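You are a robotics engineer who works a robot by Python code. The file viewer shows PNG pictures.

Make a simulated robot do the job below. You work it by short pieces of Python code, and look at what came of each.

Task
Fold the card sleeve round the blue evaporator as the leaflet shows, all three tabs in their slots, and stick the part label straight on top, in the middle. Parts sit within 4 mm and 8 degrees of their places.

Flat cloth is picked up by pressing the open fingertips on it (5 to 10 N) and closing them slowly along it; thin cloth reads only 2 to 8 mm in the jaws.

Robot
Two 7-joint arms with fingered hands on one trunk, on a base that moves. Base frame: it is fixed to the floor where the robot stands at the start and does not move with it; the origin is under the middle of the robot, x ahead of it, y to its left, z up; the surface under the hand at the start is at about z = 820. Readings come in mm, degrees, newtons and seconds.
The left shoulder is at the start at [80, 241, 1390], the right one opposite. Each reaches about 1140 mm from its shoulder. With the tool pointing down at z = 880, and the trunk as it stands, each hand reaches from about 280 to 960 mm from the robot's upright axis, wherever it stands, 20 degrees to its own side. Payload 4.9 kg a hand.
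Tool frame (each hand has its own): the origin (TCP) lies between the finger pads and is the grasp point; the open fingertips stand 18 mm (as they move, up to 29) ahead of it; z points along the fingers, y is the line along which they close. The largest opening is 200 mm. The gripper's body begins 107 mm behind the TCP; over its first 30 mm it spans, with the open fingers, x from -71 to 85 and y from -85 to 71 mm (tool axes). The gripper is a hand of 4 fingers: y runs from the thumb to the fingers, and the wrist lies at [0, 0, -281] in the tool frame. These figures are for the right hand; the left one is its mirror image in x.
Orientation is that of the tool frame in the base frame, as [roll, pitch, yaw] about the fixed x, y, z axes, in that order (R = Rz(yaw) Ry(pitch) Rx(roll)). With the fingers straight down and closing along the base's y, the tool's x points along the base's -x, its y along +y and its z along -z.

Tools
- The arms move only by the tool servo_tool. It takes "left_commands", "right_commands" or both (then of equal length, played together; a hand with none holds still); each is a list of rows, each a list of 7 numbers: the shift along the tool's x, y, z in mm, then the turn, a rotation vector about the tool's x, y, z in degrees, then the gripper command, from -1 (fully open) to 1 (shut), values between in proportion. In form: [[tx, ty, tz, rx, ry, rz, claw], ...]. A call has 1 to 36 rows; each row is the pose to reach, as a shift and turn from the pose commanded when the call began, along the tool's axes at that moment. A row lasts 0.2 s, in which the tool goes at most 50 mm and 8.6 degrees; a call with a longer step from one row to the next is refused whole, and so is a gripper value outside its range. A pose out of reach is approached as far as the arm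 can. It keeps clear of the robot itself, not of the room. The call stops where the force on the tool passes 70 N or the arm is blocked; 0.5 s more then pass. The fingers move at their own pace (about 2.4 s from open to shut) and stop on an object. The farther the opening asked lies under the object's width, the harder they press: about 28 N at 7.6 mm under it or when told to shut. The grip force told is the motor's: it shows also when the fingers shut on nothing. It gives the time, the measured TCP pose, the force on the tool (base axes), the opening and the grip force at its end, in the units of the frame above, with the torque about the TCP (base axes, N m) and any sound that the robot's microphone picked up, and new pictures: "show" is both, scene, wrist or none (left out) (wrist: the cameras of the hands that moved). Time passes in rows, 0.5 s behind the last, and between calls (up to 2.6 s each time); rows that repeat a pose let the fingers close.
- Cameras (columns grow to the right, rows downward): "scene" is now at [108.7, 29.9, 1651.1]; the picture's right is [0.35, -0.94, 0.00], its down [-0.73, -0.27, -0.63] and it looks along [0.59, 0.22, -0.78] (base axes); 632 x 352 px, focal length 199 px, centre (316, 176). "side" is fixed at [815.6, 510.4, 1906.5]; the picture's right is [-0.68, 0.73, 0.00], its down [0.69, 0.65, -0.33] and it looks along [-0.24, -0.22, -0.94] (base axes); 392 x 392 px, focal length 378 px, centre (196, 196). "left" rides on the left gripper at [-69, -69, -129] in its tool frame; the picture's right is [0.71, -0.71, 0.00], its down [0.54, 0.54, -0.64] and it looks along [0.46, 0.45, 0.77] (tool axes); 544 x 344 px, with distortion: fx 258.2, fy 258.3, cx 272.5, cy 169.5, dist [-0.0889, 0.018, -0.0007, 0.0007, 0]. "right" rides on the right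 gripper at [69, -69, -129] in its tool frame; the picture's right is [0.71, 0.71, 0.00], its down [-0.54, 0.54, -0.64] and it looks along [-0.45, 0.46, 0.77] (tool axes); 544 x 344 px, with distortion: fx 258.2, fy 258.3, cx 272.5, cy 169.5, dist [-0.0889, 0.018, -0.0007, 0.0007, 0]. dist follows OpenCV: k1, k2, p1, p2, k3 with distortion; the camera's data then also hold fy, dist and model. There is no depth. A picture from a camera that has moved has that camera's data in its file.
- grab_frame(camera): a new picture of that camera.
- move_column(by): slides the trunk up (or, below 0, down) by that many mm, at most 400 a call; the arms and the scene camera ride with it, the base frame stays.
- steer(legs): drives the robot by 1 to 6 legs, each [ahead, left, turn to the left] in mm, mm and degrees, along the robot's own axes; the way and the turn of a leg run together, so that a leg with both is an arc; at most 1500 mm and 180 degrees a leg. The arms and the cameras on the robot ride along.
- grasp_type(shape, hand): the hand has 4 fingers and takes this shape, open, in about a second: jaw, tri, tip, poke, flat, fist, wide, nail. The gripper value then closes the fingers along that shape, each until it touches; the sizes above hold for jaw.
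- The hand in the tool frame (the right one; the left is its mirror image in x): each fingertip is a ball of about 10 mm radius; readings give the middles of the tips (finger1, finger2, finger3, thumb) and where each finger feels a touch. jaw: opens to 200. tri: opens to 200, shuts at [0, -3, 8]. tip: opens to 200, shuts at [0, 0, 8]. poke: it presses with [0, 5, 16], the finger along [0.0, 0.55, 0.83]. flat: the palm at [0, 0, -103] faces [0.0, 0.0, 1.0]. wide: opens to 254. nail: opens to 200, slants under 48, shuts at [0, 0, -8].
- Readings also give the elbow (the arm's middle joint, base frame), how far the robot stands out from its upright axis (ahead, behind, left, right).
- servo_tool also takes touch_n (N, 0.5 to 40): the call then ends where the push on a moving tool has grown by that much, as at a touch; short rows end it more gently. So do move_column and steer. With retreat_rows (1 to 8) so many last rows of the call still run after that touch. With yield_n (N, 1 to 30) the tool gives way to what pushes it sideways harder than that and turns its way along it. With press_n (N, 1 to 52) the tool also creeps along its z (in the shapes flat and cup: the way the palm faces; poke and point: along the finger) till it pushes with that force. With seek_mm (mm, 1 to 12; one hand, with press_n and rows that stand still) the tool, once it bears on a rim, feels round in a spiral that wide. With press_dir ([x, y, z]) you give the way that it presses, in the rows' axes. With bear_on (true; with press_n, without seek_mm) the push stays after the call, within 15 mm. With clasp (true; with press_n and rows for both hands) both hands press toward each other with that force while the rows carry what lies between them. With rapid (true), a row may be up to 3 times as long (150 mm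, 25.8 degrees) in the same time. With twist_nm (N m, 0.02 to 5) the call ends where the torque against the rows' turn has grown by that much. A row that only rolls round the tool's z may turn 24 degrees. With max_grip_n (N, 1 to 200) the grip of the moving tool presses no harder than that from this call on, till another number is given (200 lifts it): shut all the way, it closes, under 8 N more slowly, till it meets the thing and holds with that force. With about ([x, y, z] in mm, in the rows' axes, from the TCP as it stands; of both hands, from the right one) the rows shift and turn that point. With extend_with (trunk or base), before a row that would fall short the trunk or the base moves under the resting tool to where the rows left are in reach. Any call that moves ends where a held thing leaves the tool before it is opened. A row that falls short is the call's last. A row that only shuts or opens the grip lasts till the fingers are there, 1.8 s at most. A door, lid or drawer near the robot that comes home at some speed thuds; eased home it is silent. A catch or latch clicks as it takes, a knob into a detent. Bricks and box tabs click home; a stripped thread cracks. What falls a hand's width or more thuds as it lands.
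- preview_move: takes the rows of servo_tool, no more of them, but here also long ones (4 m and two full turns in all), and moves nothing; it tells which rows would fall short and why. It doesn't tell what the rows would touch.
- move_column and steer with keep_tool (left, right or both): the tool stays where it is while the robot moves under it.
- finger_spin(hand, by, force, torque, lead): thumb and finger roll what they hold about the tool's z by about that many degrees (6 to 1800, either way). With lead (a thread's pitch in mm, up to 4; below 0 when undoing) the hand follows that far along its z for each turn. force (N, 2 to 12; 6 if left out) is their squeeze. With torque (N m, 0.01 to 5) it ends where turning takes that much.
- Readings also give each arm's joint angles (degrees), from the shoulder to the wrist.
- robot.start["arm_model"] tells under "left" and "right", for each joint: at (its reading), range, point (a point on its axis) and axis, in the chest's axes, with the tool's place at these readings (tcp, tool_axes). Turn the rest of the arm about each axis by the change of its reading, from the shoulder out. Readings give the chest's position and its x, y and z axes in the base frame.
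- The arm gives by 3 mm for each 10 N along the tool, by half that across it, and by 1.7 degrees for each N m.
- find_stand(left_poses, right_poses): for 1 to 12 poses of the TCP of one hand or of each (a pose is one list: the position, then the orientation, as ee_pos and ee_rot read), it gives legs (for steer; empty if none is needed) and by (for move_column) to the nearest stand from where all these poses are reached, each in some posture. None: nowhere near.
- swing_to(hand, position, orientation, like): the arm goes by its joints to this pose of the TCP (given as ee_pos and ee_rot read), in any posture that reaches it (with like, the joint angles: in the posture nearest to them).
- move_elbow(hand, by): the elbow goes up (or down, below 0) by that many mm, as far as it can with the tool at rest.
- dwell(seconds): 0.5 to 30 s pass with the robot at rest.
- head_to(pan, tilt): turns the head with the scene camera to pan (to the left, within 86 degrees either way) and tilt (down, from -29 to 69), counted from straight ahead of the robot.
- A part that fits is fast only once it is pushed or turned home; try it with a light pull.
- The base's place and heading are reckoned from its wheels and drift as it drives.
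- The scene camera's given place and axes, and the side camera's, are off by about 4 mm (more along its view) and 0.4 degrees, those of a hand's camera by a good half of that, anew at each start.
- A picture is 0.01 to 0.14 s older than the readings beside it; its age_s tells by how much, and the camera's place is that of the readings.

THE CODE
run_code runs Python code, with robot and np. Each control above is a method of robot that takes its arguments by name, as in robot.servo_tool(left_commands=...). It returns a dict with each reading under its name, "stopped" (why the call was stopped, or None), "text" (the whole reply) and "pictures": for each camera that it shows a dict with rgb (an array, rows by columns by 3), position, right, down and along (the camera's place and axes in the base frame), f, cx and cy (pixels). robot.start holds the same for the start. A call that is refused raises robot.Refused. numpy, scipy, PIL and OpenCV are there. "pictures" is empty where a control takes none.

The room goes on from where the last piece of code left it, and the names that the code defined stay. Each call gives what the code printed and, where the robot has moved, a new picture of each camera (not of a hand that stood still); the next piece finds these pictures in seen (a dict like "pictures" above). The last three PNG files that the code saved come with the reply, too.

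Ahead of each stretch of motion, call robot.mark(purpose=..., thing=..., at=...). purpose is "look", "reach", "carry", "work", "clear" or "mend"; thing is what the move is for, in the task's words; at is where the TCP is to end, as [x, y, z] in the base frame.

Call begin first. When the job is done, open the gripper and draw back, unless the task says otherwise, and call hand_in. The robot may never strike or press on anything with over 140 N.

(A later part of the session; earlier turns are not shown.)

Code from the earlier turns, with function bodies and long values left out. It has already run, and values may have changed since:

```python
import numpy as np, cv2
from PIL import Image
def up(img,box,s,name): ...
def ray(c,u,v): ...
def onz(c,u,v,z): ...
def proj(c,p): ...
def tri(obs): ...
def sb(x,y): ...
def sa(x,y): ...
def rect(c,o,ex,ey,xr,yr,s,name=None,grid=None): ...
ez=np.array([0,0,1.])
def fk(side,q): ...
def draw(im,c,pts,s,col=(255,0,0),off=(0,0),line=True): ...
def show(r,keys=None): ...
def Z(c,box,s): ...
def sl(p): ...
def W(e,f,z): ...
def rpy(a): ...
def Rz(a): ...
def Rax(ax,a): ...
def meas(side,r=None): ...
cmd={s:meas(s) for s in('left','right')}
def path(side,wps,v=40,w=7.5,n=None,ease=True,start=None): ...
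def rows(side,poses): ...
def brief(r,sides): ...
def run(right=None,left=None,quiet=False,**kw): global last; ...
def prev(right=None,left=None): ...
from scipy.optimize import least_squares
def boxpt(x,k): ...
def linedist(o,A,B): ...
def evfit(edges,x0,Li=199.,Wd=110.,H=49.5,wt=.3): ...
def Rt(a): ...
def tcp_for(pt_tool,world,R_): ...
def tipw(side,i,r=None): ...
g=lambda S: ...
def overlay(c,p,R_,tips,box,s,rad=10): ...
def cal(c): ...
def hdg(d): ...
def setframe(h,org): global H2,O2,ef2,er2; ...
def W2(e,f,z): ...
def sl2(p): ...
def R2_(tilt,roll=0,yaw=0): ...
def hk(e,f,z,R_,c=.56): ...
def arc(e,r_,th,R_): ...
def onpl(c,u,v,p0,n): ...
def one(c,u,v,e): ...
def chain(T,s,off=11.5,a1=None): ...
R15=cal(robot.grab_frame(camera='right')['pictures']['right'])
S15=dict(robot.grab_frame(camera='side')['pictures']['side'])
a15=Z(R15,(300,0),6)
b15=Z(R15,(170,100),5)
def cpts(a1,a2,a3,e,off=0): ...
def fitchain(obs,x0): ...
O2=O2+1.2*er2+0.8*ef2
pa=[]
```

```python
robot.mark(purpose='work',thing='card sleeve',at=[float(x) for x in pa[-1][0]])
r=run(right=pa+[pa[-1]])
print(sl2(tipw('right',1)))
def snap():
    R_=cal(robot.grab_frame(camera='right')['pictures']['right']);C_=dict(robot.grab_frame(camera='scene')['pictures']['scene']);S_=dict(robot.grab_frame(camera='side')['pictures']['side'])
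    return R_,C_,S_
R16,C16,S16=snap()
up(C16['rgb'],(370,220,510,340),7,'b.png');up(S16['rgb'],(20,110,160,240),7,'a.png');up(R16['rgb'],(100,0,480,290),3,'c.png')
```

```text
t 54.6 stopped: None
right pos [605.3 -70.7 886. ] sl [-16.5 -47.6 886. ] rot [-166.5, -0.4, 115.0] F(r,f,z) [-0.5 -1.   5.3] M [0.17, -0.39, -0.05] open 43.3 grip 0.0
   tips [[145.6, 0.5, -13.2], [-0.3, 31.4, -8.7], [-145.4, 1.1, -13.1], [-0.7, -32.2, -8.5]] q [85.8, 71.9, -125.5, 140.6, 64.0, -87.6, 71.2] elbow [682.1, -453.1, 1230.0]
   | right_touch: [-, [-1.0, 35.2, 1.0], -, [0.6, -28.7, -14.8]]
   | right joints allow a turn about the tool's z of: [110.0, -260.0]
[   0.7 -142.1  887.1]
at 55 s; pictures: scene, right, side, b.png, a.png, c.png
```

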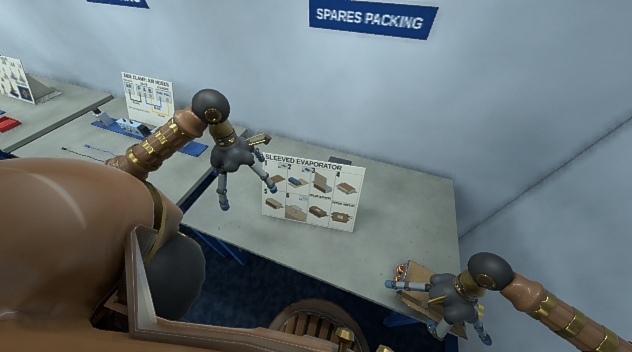

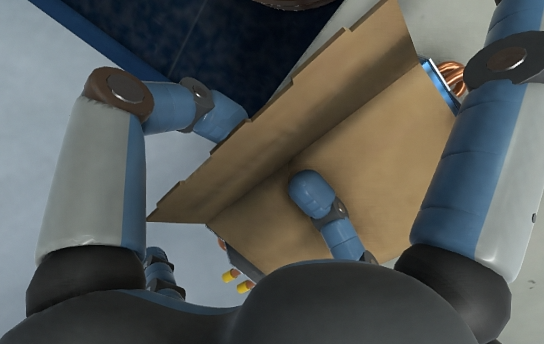

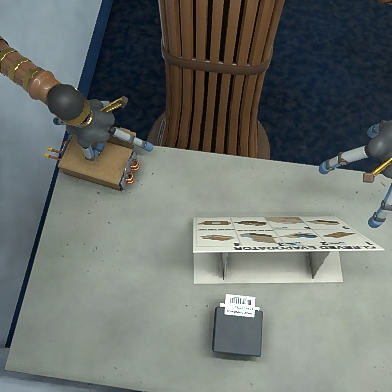

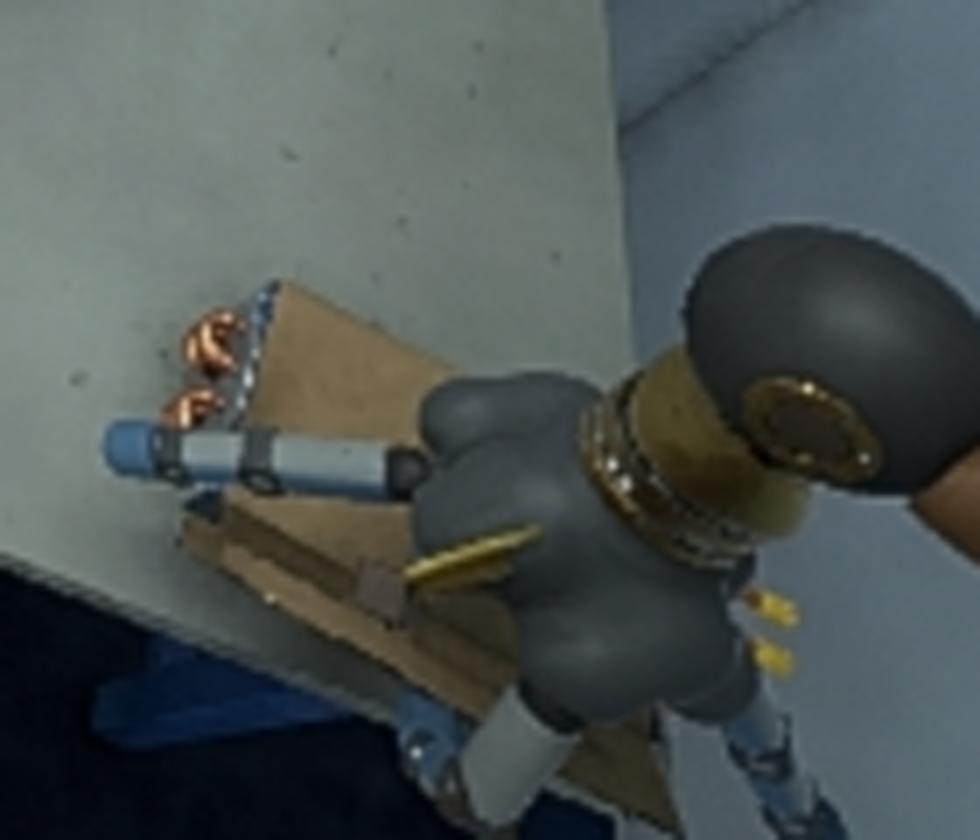

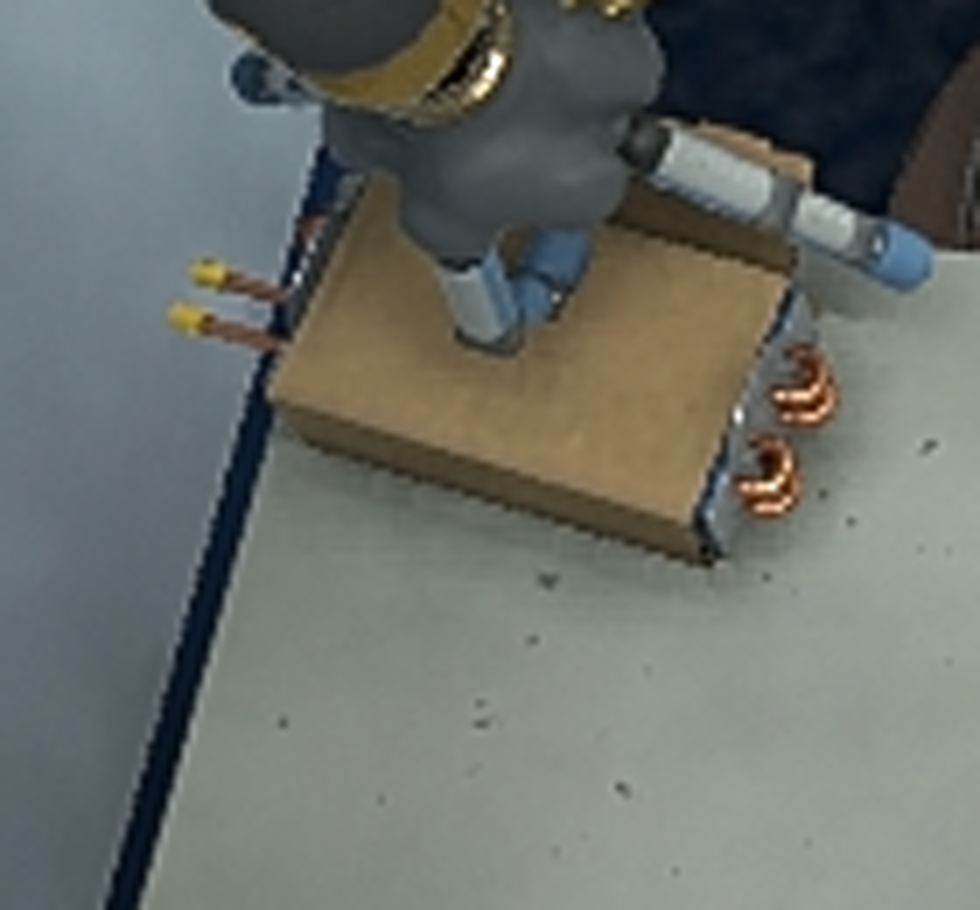

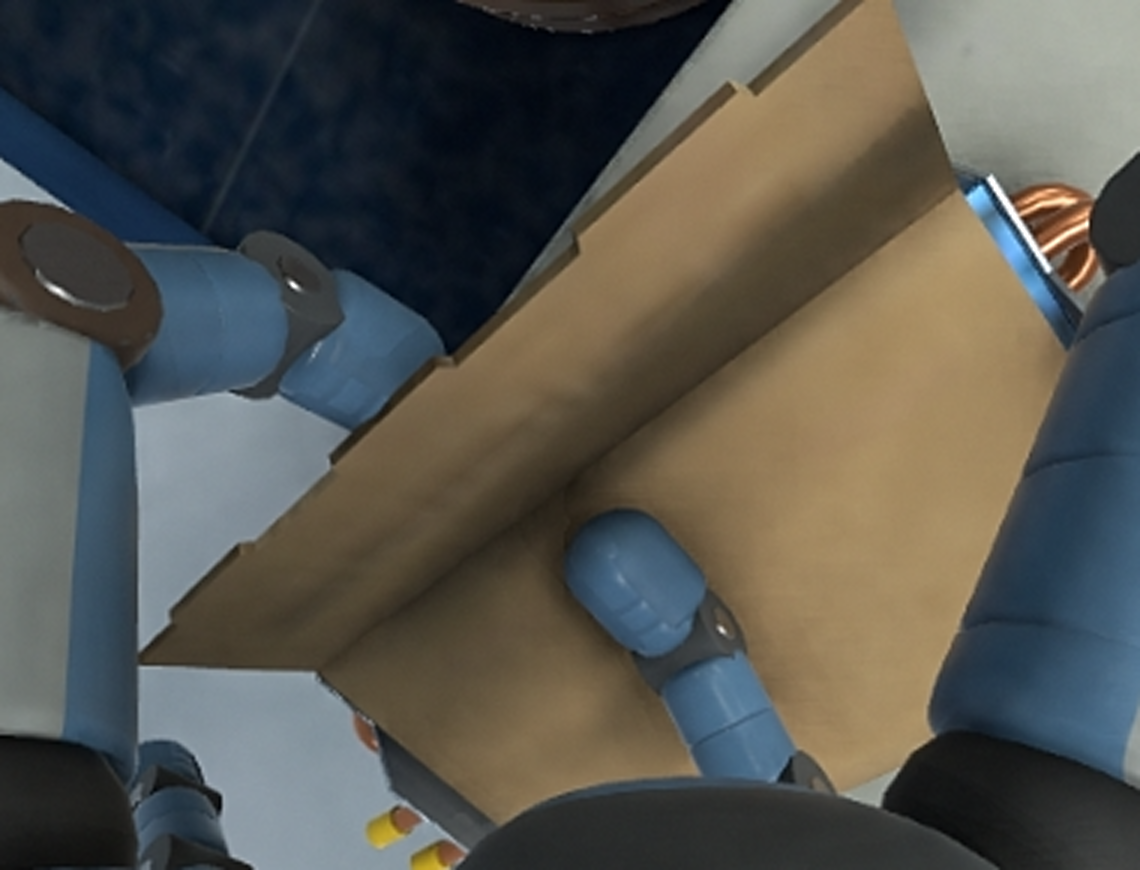

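```python
c16=Z(R16,(100,0),3)
for n,uv,z in(('crease3 L',(956,190),877),('crease3 R',(318,672),877),('evap FL top',(991,176),872.5),('top left edge',(1066,350),877),('top back',(893,770),877),('top back2',(840,793),877),('top right',(497,825),877),('table1',(735,0),820),('table2',(500,310),820)):
    print(n,sl2(onz(*c16(*uv),z)))
print('flap R end',one(*c16(140,664),95),'crease3R',one(*c16(318,672),95))
a=rect(S16,W2(0,0,877),er2,ef2,(-200,200),(-280,60),2.5,grid=20)
b=rect(S16,W2(0,0,820),er2,ef2,(-200,200),(-280,60),2.5,grid=20)
Image.fromarray(a).save('a.png');Image.fromarray(b).save('b.png')
print([sl2(onz(*Z(S15,(0,110),6)(*uv),820)) for uv in((412,152),(955,215),(290,590))])
```

```text
crease3 L [ -91.7 -160.   877. ]
crease3 R [  95.8 -160.4  877. ]
evap FL top [ -98.3 -156.7  872.5]
top left edge [ -92.4 -121.4  877. ]
top back [ -8.8 -42.1 877. ]
top back2 [  7.  -42.2 877. ]
top right [ 98.3 -85.7 877. ]
table1 [ -87.3 -209.3  820. ]
table2 [   4.1 -193.9  820. ]
flap R end [  95.  -199.1  911.2] crease3R [  95.  -160.6  877.7]
[array([ 135.9, -167.3,  820. ]), array([-154. , -222.7,  820. ]), array([ 91.5,  77.2, 820. ])]
at 55 s; pictures: a.png, b.png
```

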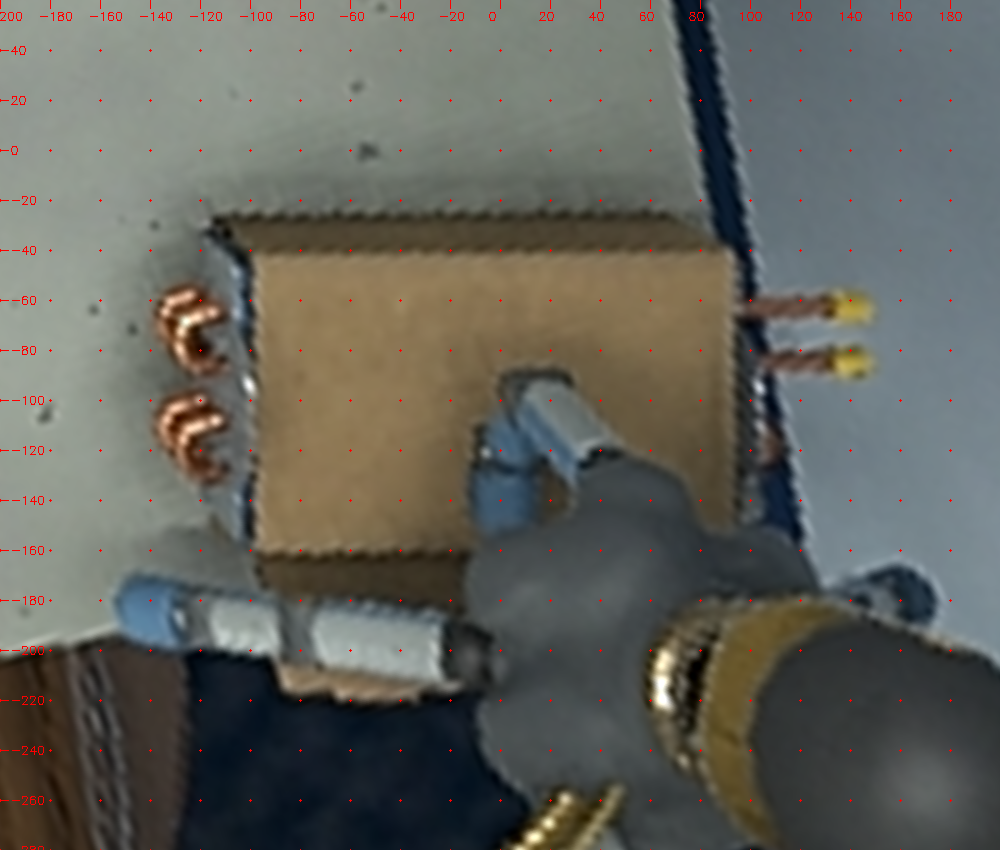

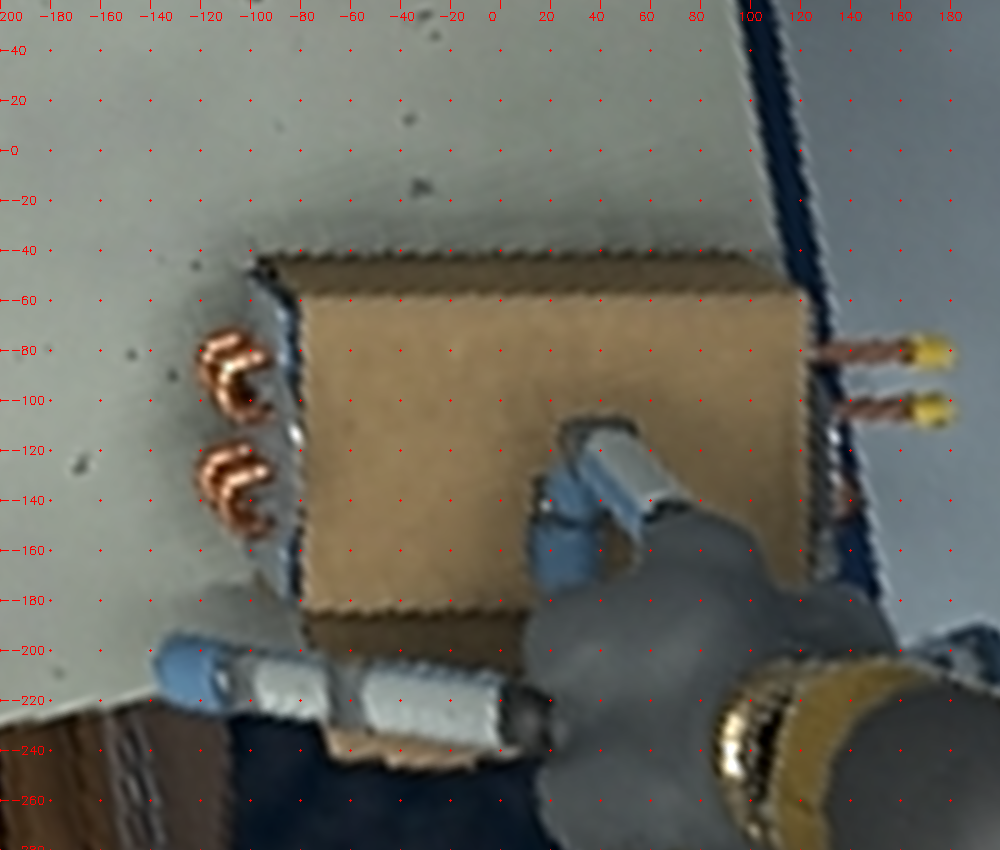

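```python
O2=O2+2*er2-42.3*ef2
cmd['right']=(cmd['right'][0],cmd['right'][1])
print(sl2(cmd['right'][0]))
pa=path('right',[(W2(-2,-136,895),R2_(-16),.56),(W2(-2,-142,915),R2_(-18),.56),(W2(-2,-144,945),R2_(-18),.3),(W2(-2,-125,985),R2_(-16),-.1)],v=16)
print(len(pa));prev(right=pa)
```

```text
[  -2.  -131.3  882.5]
8
every row is in reach
right fingertips at the last pose, as now bent (base frame): [[554.0, 67.0, 999.0], [642.0, -53.0, 985.0], [677.0, -198.0, 998.0], [586.0, -79.0, 1002.0]]
at 55 s; pictures: scene, side
```

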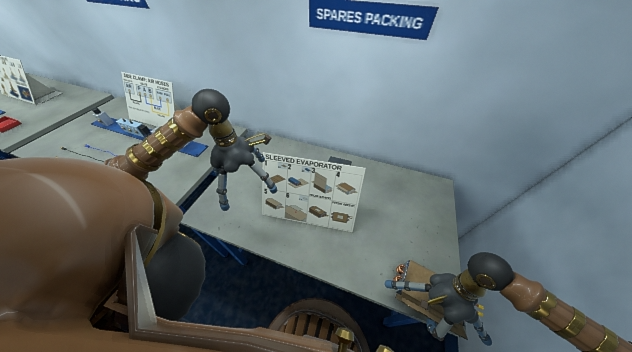

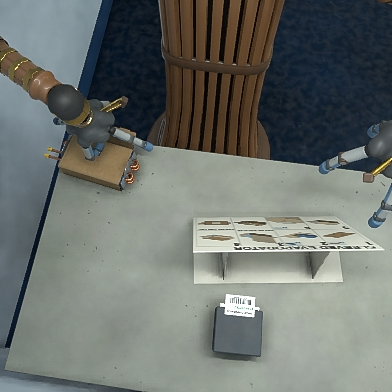

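```python
robot.mark(purpose='mend',thing='card sleeve',at=[float(x) for x in pa[-1][0]])
r=run(right=pa,max_grip_n=10)
R17,C17,S17=snap()
up(C17['rgb'],(370,220,510,340),7,'b.png');up(S17['rgb'],(20,110,160,240),7,'a.png');up(R17['rgb'],(100,0,480,290),3,'c.png')
```

```text
t 56.7 stopped: None
right pos [611.7 -66.8 985.6] sl [-14.9 -40.3 985.6] rot [-163.6, -0.3, 115.2] F(r,f,z) [-0.2  0.5  0. ] M [-0.08, 0.03, -0.01] open 107.6 grip 0.1
   tips [[145.6, 0.5, -13.2], [0.2, 63.7, 7.8], [-145.4, 1.1, -13.1], [0.1, -64.3, 7.6]] q [83.6, 76.6, -110.7, 145.7, 81.2, -94.1, 74.3] elbow [706.6, -449.5, 1274.7]
   | right joints allow a turn about the tool's z of: [100.0, -250.0]
at 57 s; pictures: scene, right, side, b.png, a.png, c.png
```

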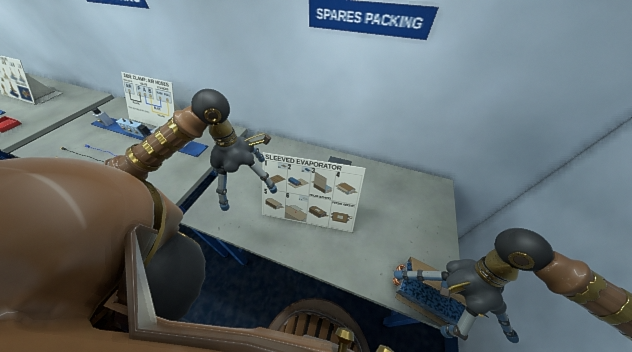

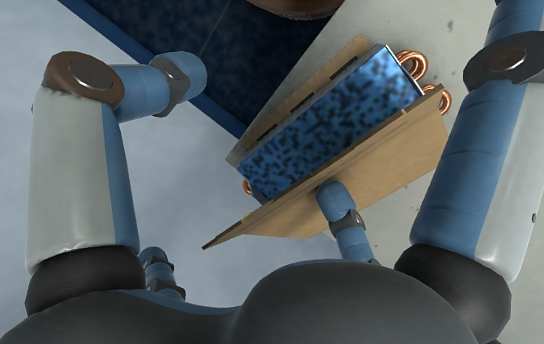

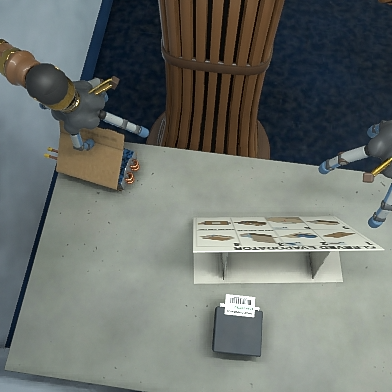

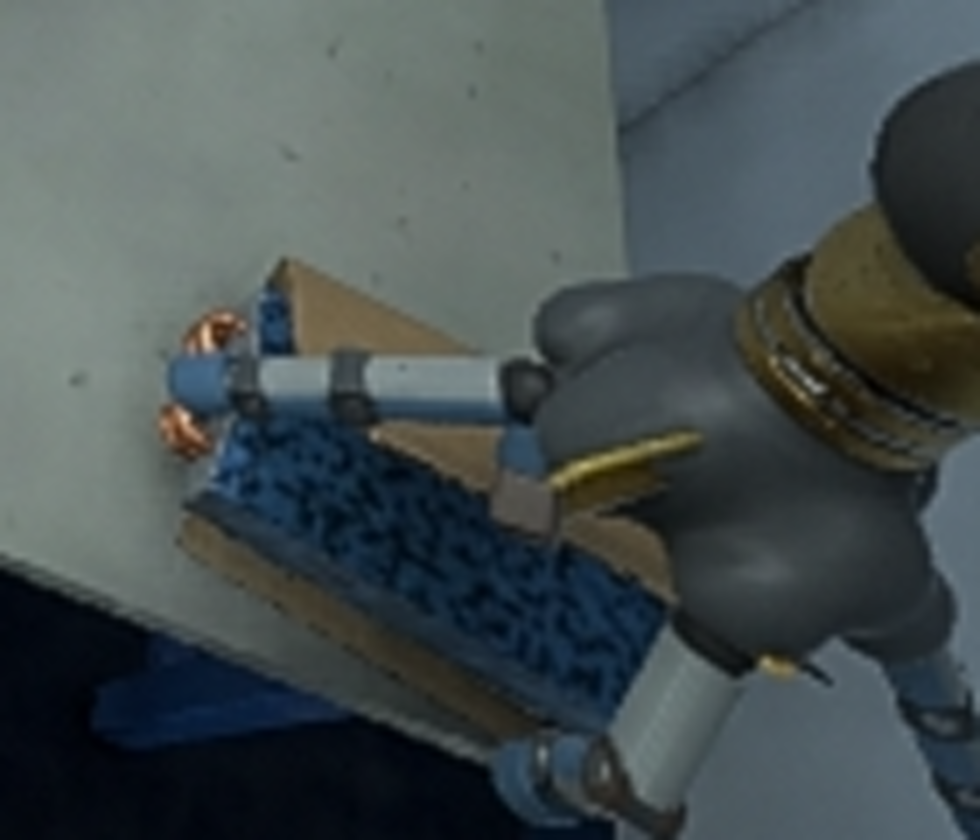

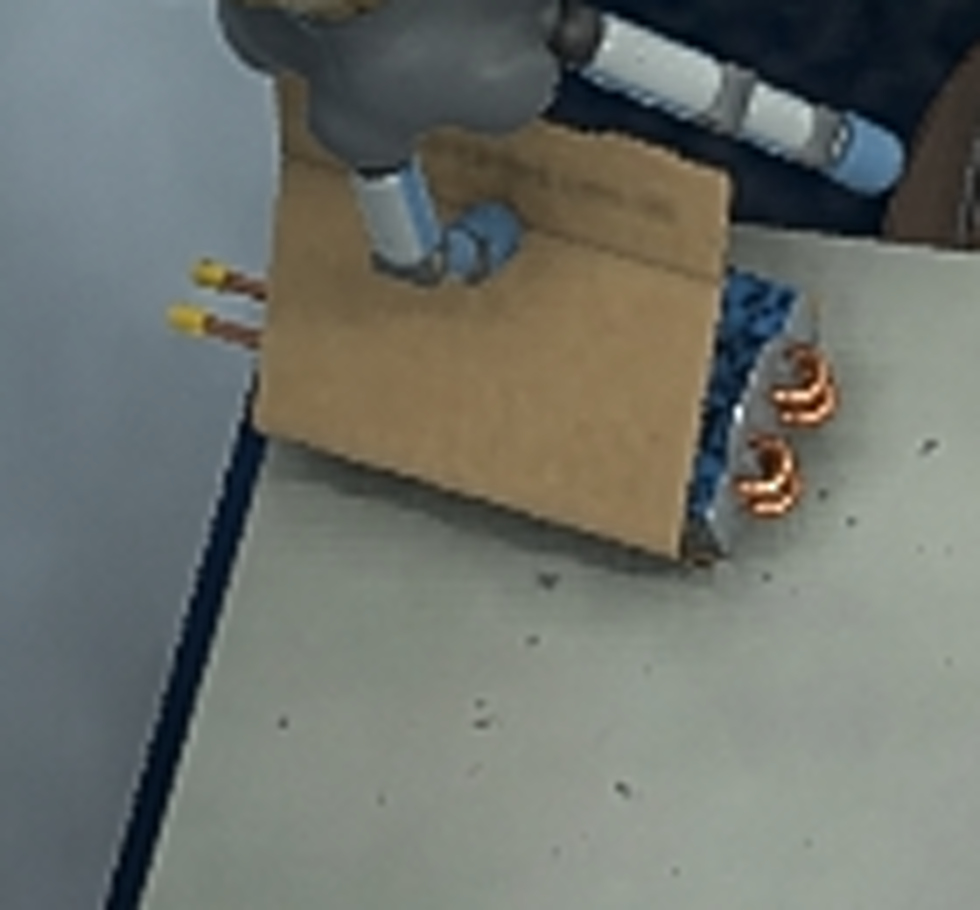

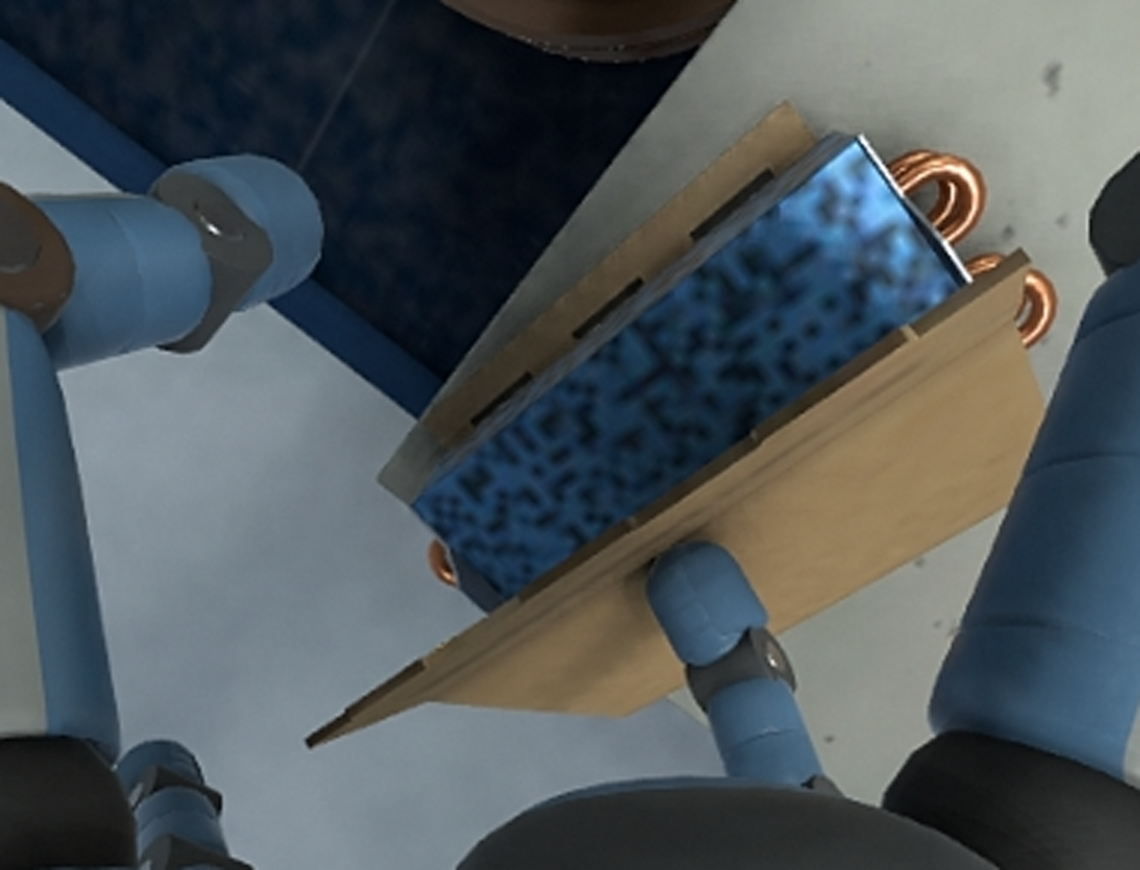

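```python
c17=Z(R17,(100,0),3)
x,res=fitchain([((0,1,-1.5),c17(625,717)),((1,1,-1.5),c17(425,701)),((2,1,-1.5),c17(311,749)),((1,-1,-1.5),c17(1012,320)),((2,-1,-1.5),c17(1031,259))],[75,60,-20,0,0,0]);print(x,res)
for n,uv,z in(('lipL',(785,100),823),('lipR',(419,419),823),('slotL a',(768,168),823),('slotL b',(690,233),823),('slotR a',(529,372),823),('slotR b',(470,420),823),('evap FL top',(861,135),872.5),('evap FR top',(411,505),872.5),('evap FL bottom',(829,133),823)):
    print(n,sl2(onz(*c17(*uv),z)))
print(sl2(tipw('right',1)),sl2(tipw('right',3)))
im=rect(R17,W2(0,0,823),er2,ef2,(-120,120),(-150,-90),5,grid=10);Image.fromarray(im).save('a.png')
q=cpts(*x[:3],0,-1.5);A_=W2(x[3],q[1][1]+x[4],q[1][2]);B_=W2(x[3],q[2][1]+x[4],q[2][2]);d=(B_-A_)/np.linalg.norm(B_-A_)
rect(S17,A_,er2,-d,(-100,100),(-60,10),5,'b.png')
```

```text
[ 75.6  64.1 -19.1  -0.7   2.4  -0.2] [ 0.5 -1.2  1.1 -0.4 -1.  -0.1  0.1 -0.2 -0.3  0.6 -0.2  0.7 -0.1]
lipL [ -95.9 -131.   823. ]
lipR [  94.6 -132.7  823. ]
slotL a [ -78.2 -116.7  823. ]
slotL b [ -43.3 -117.   823. ]
slotR a [  41.4 -116.5  823. ]
slotR b [  76.7 -117.5  823. ]
evap FL top [-102.3 -112.2  872.5]
evap FR top [  97.8 -112.8  872.5]
evap FL bottom [-100.8 -112.3  823. ]
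[ -3.  -66.  960.1] [  -2.3 -188.7  996.5]
at 57 s; pictures: a.png, b.png
```

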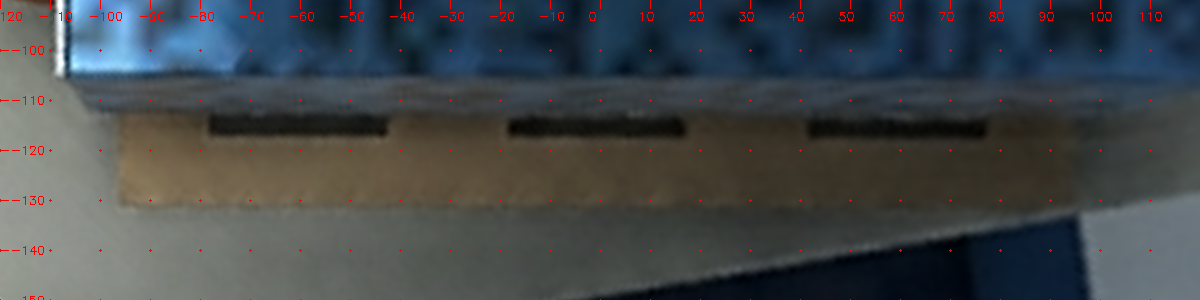

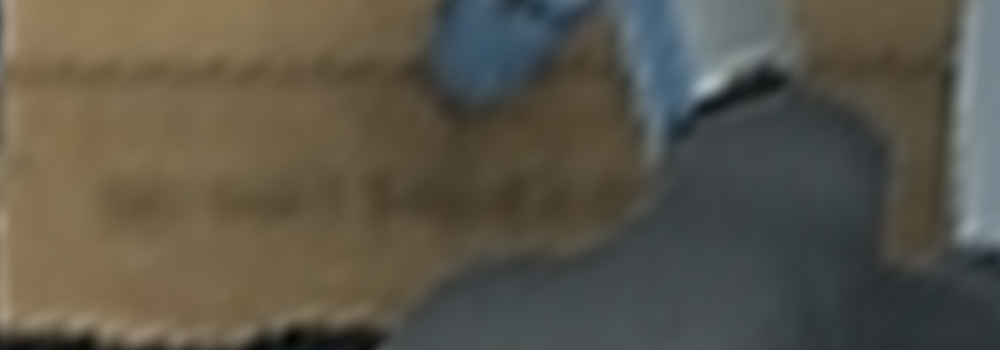

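```python
O2=O2-0.7*er2+2.3*ef2
def thumb_at(a1,a2,a3,s3,off=11.5):
    q=cpts(a1,a2,a3,0);A=np.radians(a1+a2+a3)
    return q[1][1]+s3*np.cos(A)+off*np.sin(A),q[1][2]+s3*np.sin(A)-off*np.cos(A)
OP=162;CL=1-OP/100
def th(f,z,tl,op=OP,e=0):
    R_=R2_(tl);return (tcp_for(np.array([0,-(op/2+10),8.]),W2(e,f,z),R_),R_,1-op/100)
print(thumb_at(75.6,64.1,-19.1,45),cpts(75.6,64.1,-19.1,0))
p0,r0c=cmd['right'];print(sl2(p0))
pa=path('right',[(th(-175,1032,-14)[0],R2_(-14),CL),th(-112,1034,-12),th(-86,1016,-11),th(-86,1001,-10)],v=26,w=6)
pa=[(p,R_,CL) for p,R_,c in pa]
for k,tl in zip(np.linspace(0.08,1,9),np.linspace(-9,1,9)):
    f_,z_=thumb_at(75.6+13.4*k,64.1+27.5*k,-19.1+9*k,45-3*k);pa.append(th(f_,z_,tl))
for p,R_,c in pa: print(sl2(p),*[sl2(p+R_.apply(t)) for t in([0,-91,8],[0,91,8])])
prev(right=pa)
```

```text
(np.float64(-89.32524950824553), np.float64(995.6806353406156)) [(0, np.float64(13.677943794067023), np.float64(874.7720738620746)), (0, np.float64(-76.31691911002417), np.float64(951.0932678443089)), (0, np.float64(-103.29611414479385), np.float64(996.712595275518))]
[  -1.3 -127.3  985. ]
[  -0.9 -119.   994.7] [  -0.9 -208.8 1011.4] [ -0.9 -33.5 962.5]
[  -0.3 -101.  1010.9] [  -0.3 -191.  1026.2] [ -0.3 -15.  980. ]
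[   0.1  -81.1 1018.3] [   0.1 -171.4 1032.4] [  0.1   5.3 988.7]
[   0.1  -58.2 1021.1] [   0.1 -148.6 1034. ] [  0.1  28.6 992.6]
[   0.   -34.2 1022.6] [   0.  -124.8 1034.4] [  0.   52.9 995.3]
[  -0.   -11.1 1020.6] [  -0.  -101.9 1031.2] [ -0.   76.4 994.3]
[   0.     4.9 1005. ] [   0.   -86.  1014.3] [  0.   92.8 980. ]
[  0.    5.  993.1] [   0.  -86. 1001.] [  0.   93.2 969.4]
[  0.   -6.3 983.1] [ -0.  -97.5 989.5] [  0.   82.3 961. ]
[  0.  -17.2 975.4] [   0.  -108.5  979.7] [  0.   71.9 955.2]
[  0.  -27.2 966.8] [  -0.  -118.5  969.2] [  0.   62.3 948.6]
[  0.  -36.3 957.5] [  -0.  -127.6  957.9] [  0.   53.6 941.2]
[  0.  -44.3 947.6] [   0.  -135.7  945.9] [  0.   45.9 933.2]
[  0.  -51.3 937. ] [   0.  -142.6  933.4] [ -0.   39.2 924.7]
[  0.  -57.3 926.1] [  -0.  -148.4  920.4] [  0.   33.5 915.7]
[  0.  -62.1 914.7] [   0.  -153.1  907.1] [  0.   28.9 906.3]
[  0.  -65.7 903.1] [   0.  -156.6  893.5] [  0.   25.4 896.7]
every row is in reach
right fingertips at the last pose, as now bent (base frame): [[606.0, 90.0, 917.0], [726.0, -15.0, 897.0], [730.0, -174.0, 916.0], [610.0, -69.0, 895.0]]
at 57 s; pictures: scene, side
```

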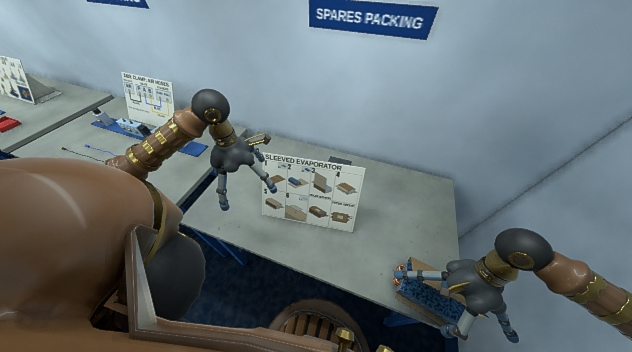

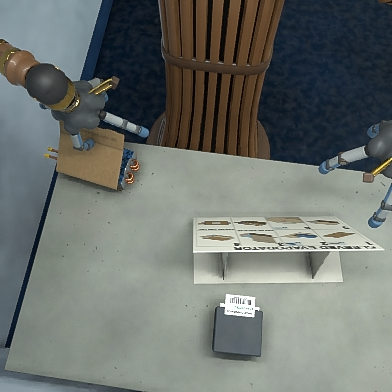

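```python
robot.mark(purpose='work',thing='card sleeve',at=[float(x) for x in pa[-1][0]])
r=run(right=pa+[pa[-1]]*1)
R18,C18,S18=snap()
print(sl2(tipw('right',1)),sl2(tipw('right',3)))
up(C18['rgb'],(370,220,510,340),7,'b.png');up(S18['rgb'],(20,110,160,240),7,'a.png');up(R18['rgb'],(30,0,480,290),2.6,'c.png')
```

```text
t 60.8 stopped: None
right pos [669.3 -42.  903.6] sl [  7.3  18.4 903.6] rot [179.4, -0.2, 114.8] F(r,f,z) [-0.9  0.5  0.1] M [-0.04, -0.03, -0.03] open 160.6 grip 0.1
   tips [[145.6, 0.5, -13.2], [-0.3, 90.0, 9.1], [-145.4, 1.1, -13.1], [-0.6, -91.8, 8.3]] q [86.3, 72.8, -121.9, 143.2, 53.7, -85.7, 72.5] elbow [684.7, -456.5, 1238.2]
   | right joints allow a turn about the tool's z of: [120.0, -280.0]
[  0.7  25.6 895.4] [   0.3 -156.2  894.3]
at 61 s; pictures: scene, right, side, b.png, a.png, c.png
```

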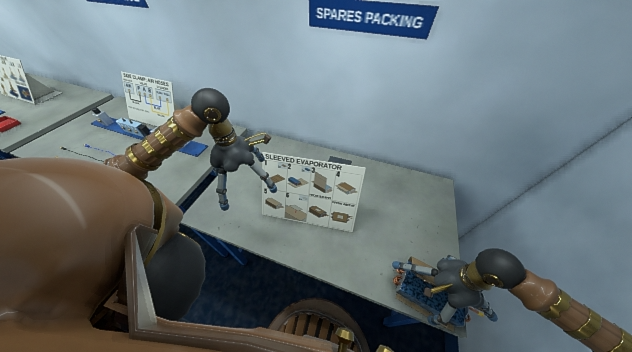

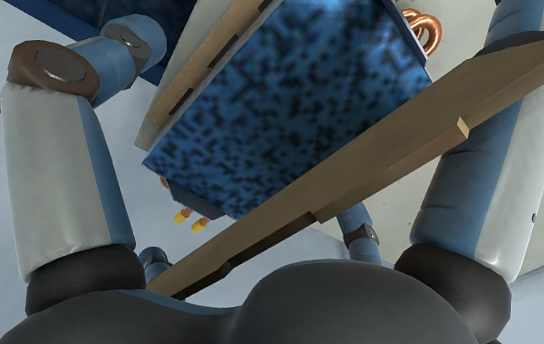

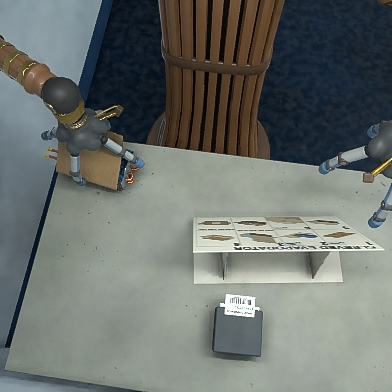

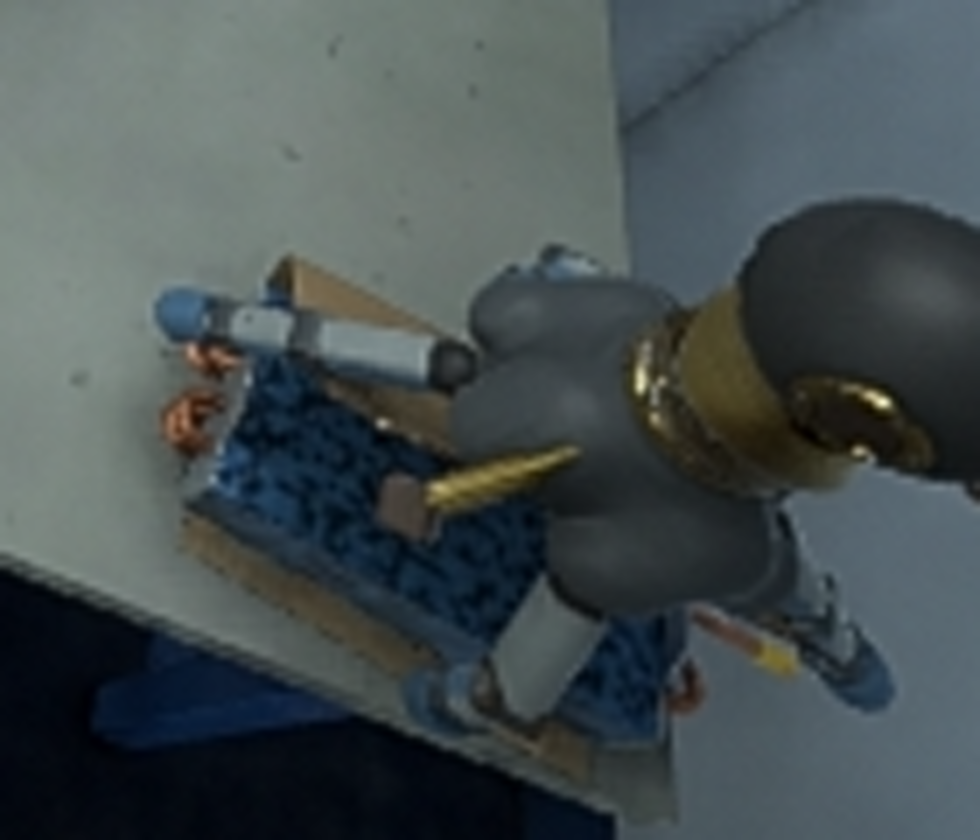

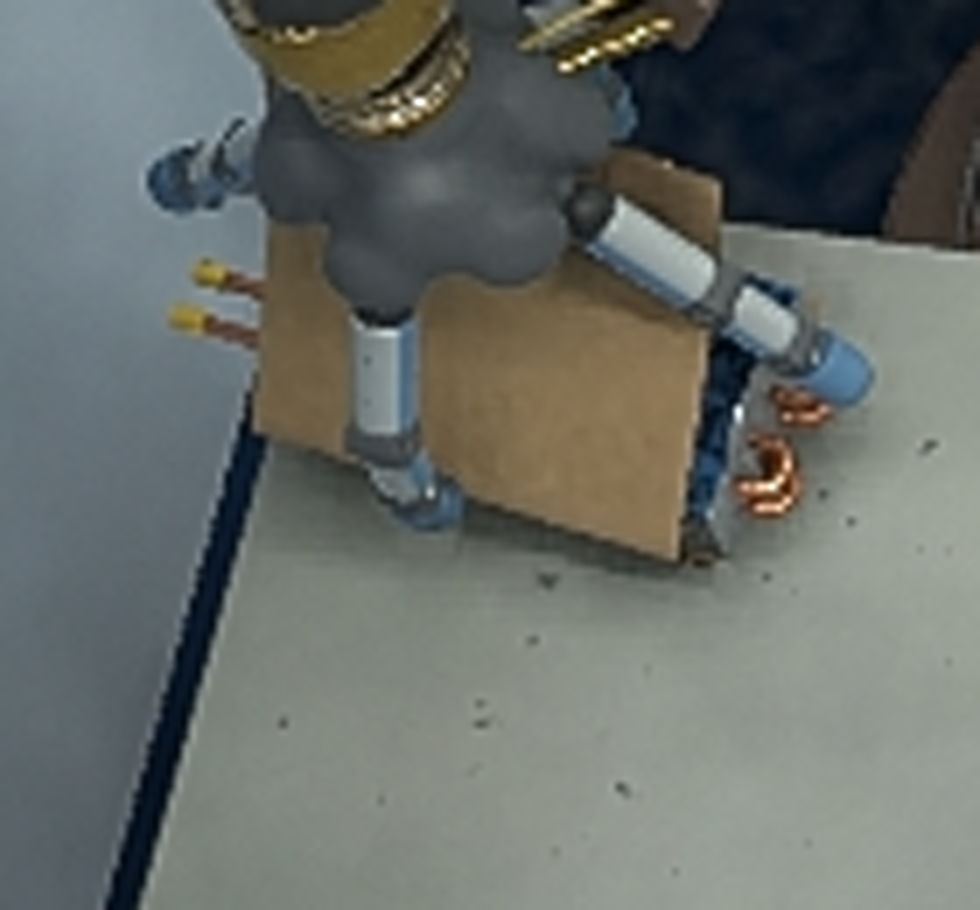

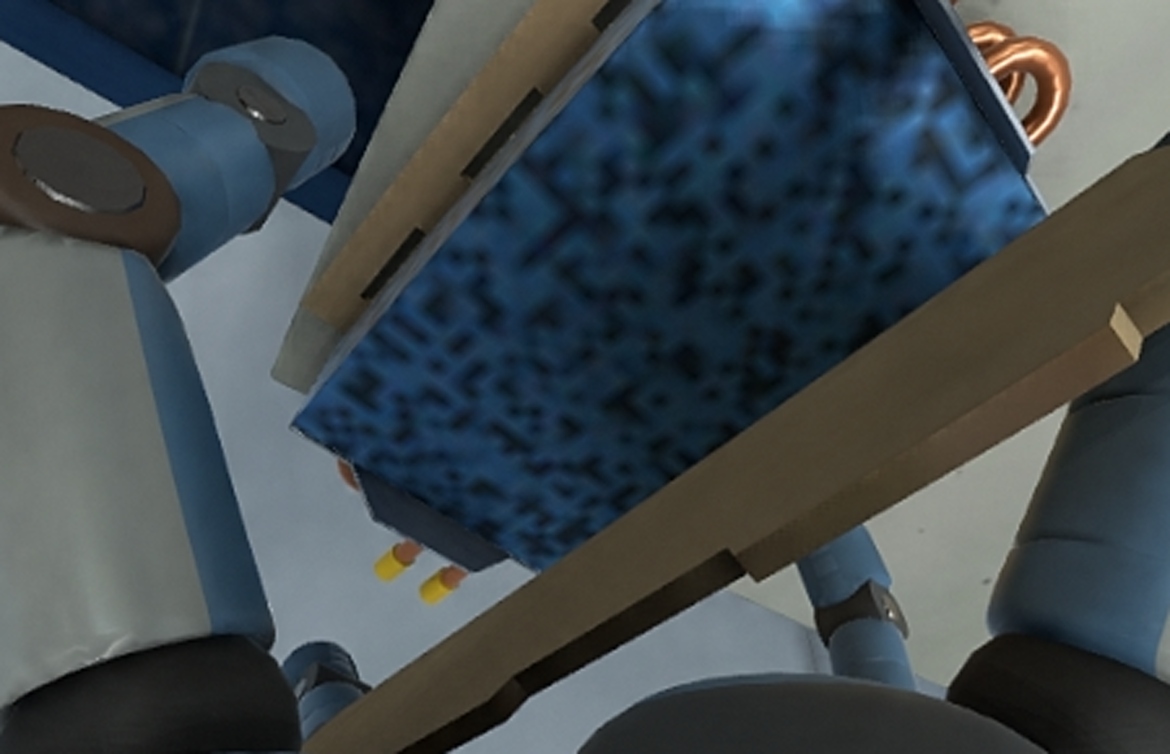

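```python
c18=Z(R18,(30,0),2.6)
up(R18['rgb'],(130,200,330,320),6,'a.png')
for e,uv in((-45,(1118,303)),(-45,(1140,341)),(-15,(728,549)),(-15,(745,571)),(-46,(1133,362)),(-16,(757,581))): print(one(*c18(*uv),e),one(*c18(*uv),-74 if e<-30 else -44))
s17=Z(S17,(20,110),7);s18=Z(S18,(20,110),7)
for s_,uvs in((s17,((682,558),(722,278),(729,178))),(s18,((679,560),(706,320),(719,183)))):
    print([one(*s_(*uv),-98) for uv in uvs])
sc17=Z(C17,(370,220),7);sc18=Z(C18,(370,220),7)
print(one(*sc17(372,435),-95),one(*sc18(380,422),-95))
```

```text
[ -45.  -228.5 1132.7] [ -74.  -101.6 1004.9]
[ -45.  -238.1 1131.6] [ -74.   -98.5 1005.2]
[-15.  -55.2 958.1] [ -44.   -98.4 1001.6]
[-15.  -50.9 960.7] [ -44.   -96.5 1002.8]
[ -46.  -250.4 1139.1] [ -74.   -92.7 1001.2]
[-16.  -49.2 962.6] [ -44.  -95. 1003.]
[array([-98. ,   8.5, 860.5]), array([-98. , -81.6, 951.4]), array([ -98. , -107.4,  988.9])]
[array([-98. ,  10.5, 863.2]), array([-98. , -63.3, 949.1]), array([ -98. , -100.7,  996.6])]
[ -95. -125. 1047.] [ -95.  -120.8 1050.2]
at 61 s; pictures: a.png
```

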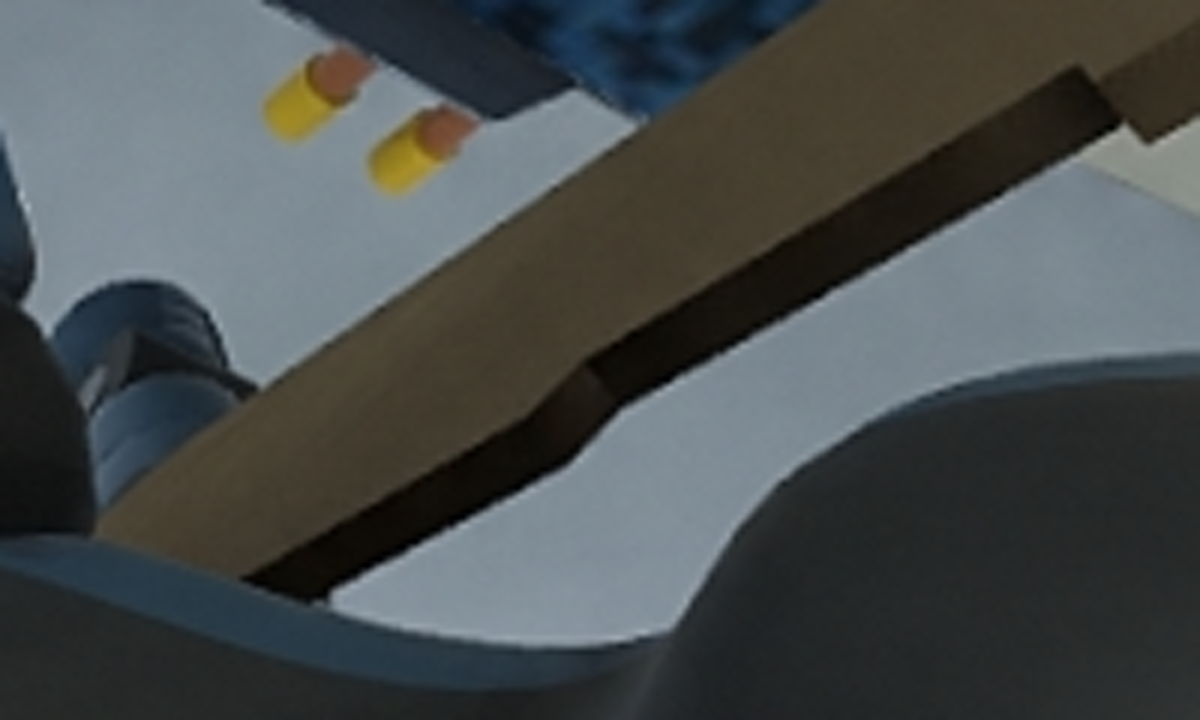

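```python
print(thumb_at(73,62,-19,30),cpts(73,62,-19,0))
pa=path('right',[th(-158,960,-4),th(-150,1018,-9),th(-105,1037,-10),th(-62,1024,-10),th(-50,990,-10),th(-58,976,-10)],v=32,w=6)
pa=[(p,R_,CL) for p,R_,c in pa]
pa.append(th(*thumb_at(73,62,-19,28),-10))
for k,tl in zip(np.linspace(0.08,1,11),np.linspace(-9,1,11)):
    f_,z_=thumb_at(73+16*k,62+29.5*k,-19+9*k,28+8*k);pa.append(th(f_,z_,tl))
for p,R_,c in pa: print(sl2(p),*[sl2(p+R_.apply(t)) for t in([0,-91,8],[0,91,8])])
prev(right=pa)
```

```text
(np.float64(-70.17315929149399), np.float64(989.5404513350289)) [(0, np.float64(16.080443759750523), np.float64(874.096761577967)), (0, np.float64(-67.35815642026208), np.float64(957.5353617579796)), (0, np.float64(-90.59182720008319), np.float64(1005.1714462118354))]
[  0.  -66.3 919.1] [   0.  -157.3  911.7] [  0.   24.7 910.5]
[  0.  -66.7 950.9] [  -0.  -158.   947.8] [  0.   23.8 938. ]
[  0.  -65.1 984.7] [   0.  -156.4  986.4] [  0.   24.5 967.2]
[   0.   -58.2 1012.8] [  -0.  -149.3 1019.2] [ -0.   30.4 990.6]
[   0.   -29.3 1027. ] [   0.  -120.3 1034.4] [   0.    59.1 1003.8]
[   0.     4.8 1026.5] [   0.   -86.3 1034.5] [   0.    93.  1002.9]
[   0.    31.2 1013.5] [   0.   -59.8 1021.4] [  0.  119.4 989.8]
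[  0.   41.  981.9] [ -0.  -50.  989.8] [  0.  129.2 958.2]
[  0.   33.  968.1] [  0. -58. 976.] [  0.  121.2 944.4]
[  0.   21.7 979.8] [  0.  -69.3 987.7] [  0.  109.9 956.1]
[  0.   12.9 976.6] [ -0.  -78.2 982.9] [  0.  101.5 954.5]
[  0.    3.1 972. ] [  0.  -88.1 976.7] [  0.   92.1 951.4]
[  0.   -6.3 966.6] [  0.  -97.6 969.8] [  0.   83.1 947.6]
[  0.  -15.2 960.6] [   0.  -106.5  962.1] [  0.   74.5 943.1]
[  0.  -23.5 953.9] [   0.  -114.9  953.8] [  0.   66.4 938. ]
[  0.  -31.3 946.5] [   0.  -122.7  944.9] [  0.   58.9 932.2]
[ -0.  -38.5 938.6] [  -0.  -129.8  935.4] [ -0.   52.  925.9]
[  0.  -44.9 930.2] [   0.  -136.2  925.4] [  0.   45.7 919.1]
[  0.  -50.7 921.3] [   0.  -141.8  914.9] [  0.   40.2 911.7]
[ -0.  -55.6 912. ] [   0.  -146.6  904. ] [ -0.   35.4 904. ]
[  0.  -59.8 902.3] [   0.  -150.6  892.7] [  0.   31.3 895.9]
every row is in reach
right fingertips at the last pose, as now bent (base frame): [[612.0, 93.0, 917.0], [755.0, -1.0, 895.0], [735.0, -172.0, 915.0], [591.0, -78.0, 894.0]]
at 61 s; pictures: scene, side
```

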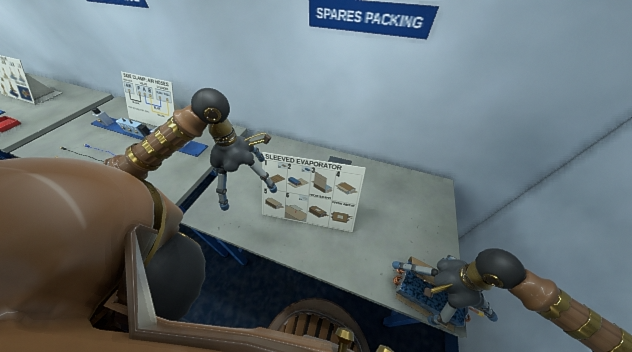

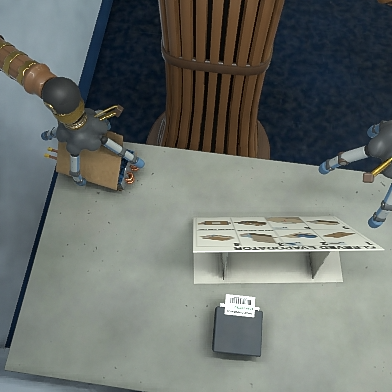

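```python
robot.mark(purpose='mend',thing='card sleeve',at=[float(x) for x in th(-66,984,-10)[0]])
pa1=pa[:7]+[th(-52,995,-10),th(-58,985,-10),th(-68,984,-10)]
r=run(right=pa1)
R19,C19,S19=snap()
print(sl2(tipw('right',1)),sl2(tipw('right',3)))
up(C19['rgb'],(370,200,510,320),7,'b.png');up(S19['rgb'],(20,110,160,240),7,'a.png');up(R19['rgb'],(0,0,400,290),2.6,'c.png')
```

```text
t 63.3 stopped: None
right pos [748.4  -4.1 976.3] sl [ 35.  101.6 976.3] rot [-170.0, -0.2, 114.9] F(r,f,z) [ 0.1 -0.5  0.2] M [0.0, -0.02, -0.02] open 160.6 grip 0.1
   tips [[145.6, 0.5, -13.2], [-0.3, 90.0, 9.1], [-145.4, 1.1, -13.1], [-0.6, -91.8, 8.3]] q [74.9, 77.0, -102.8, 129.0, 80.9, -92.3, 65.3] elbow [752.2, -398.9, 1282.3]
   | right joints allow a turn about the tool's z of: [110.0, -230.0]
[ -0.5 110.2 951.7] [ -0.4 -68.7 984.1]
at 63 s; pictures: scene, right, side, b.png, a.png, c.png
```

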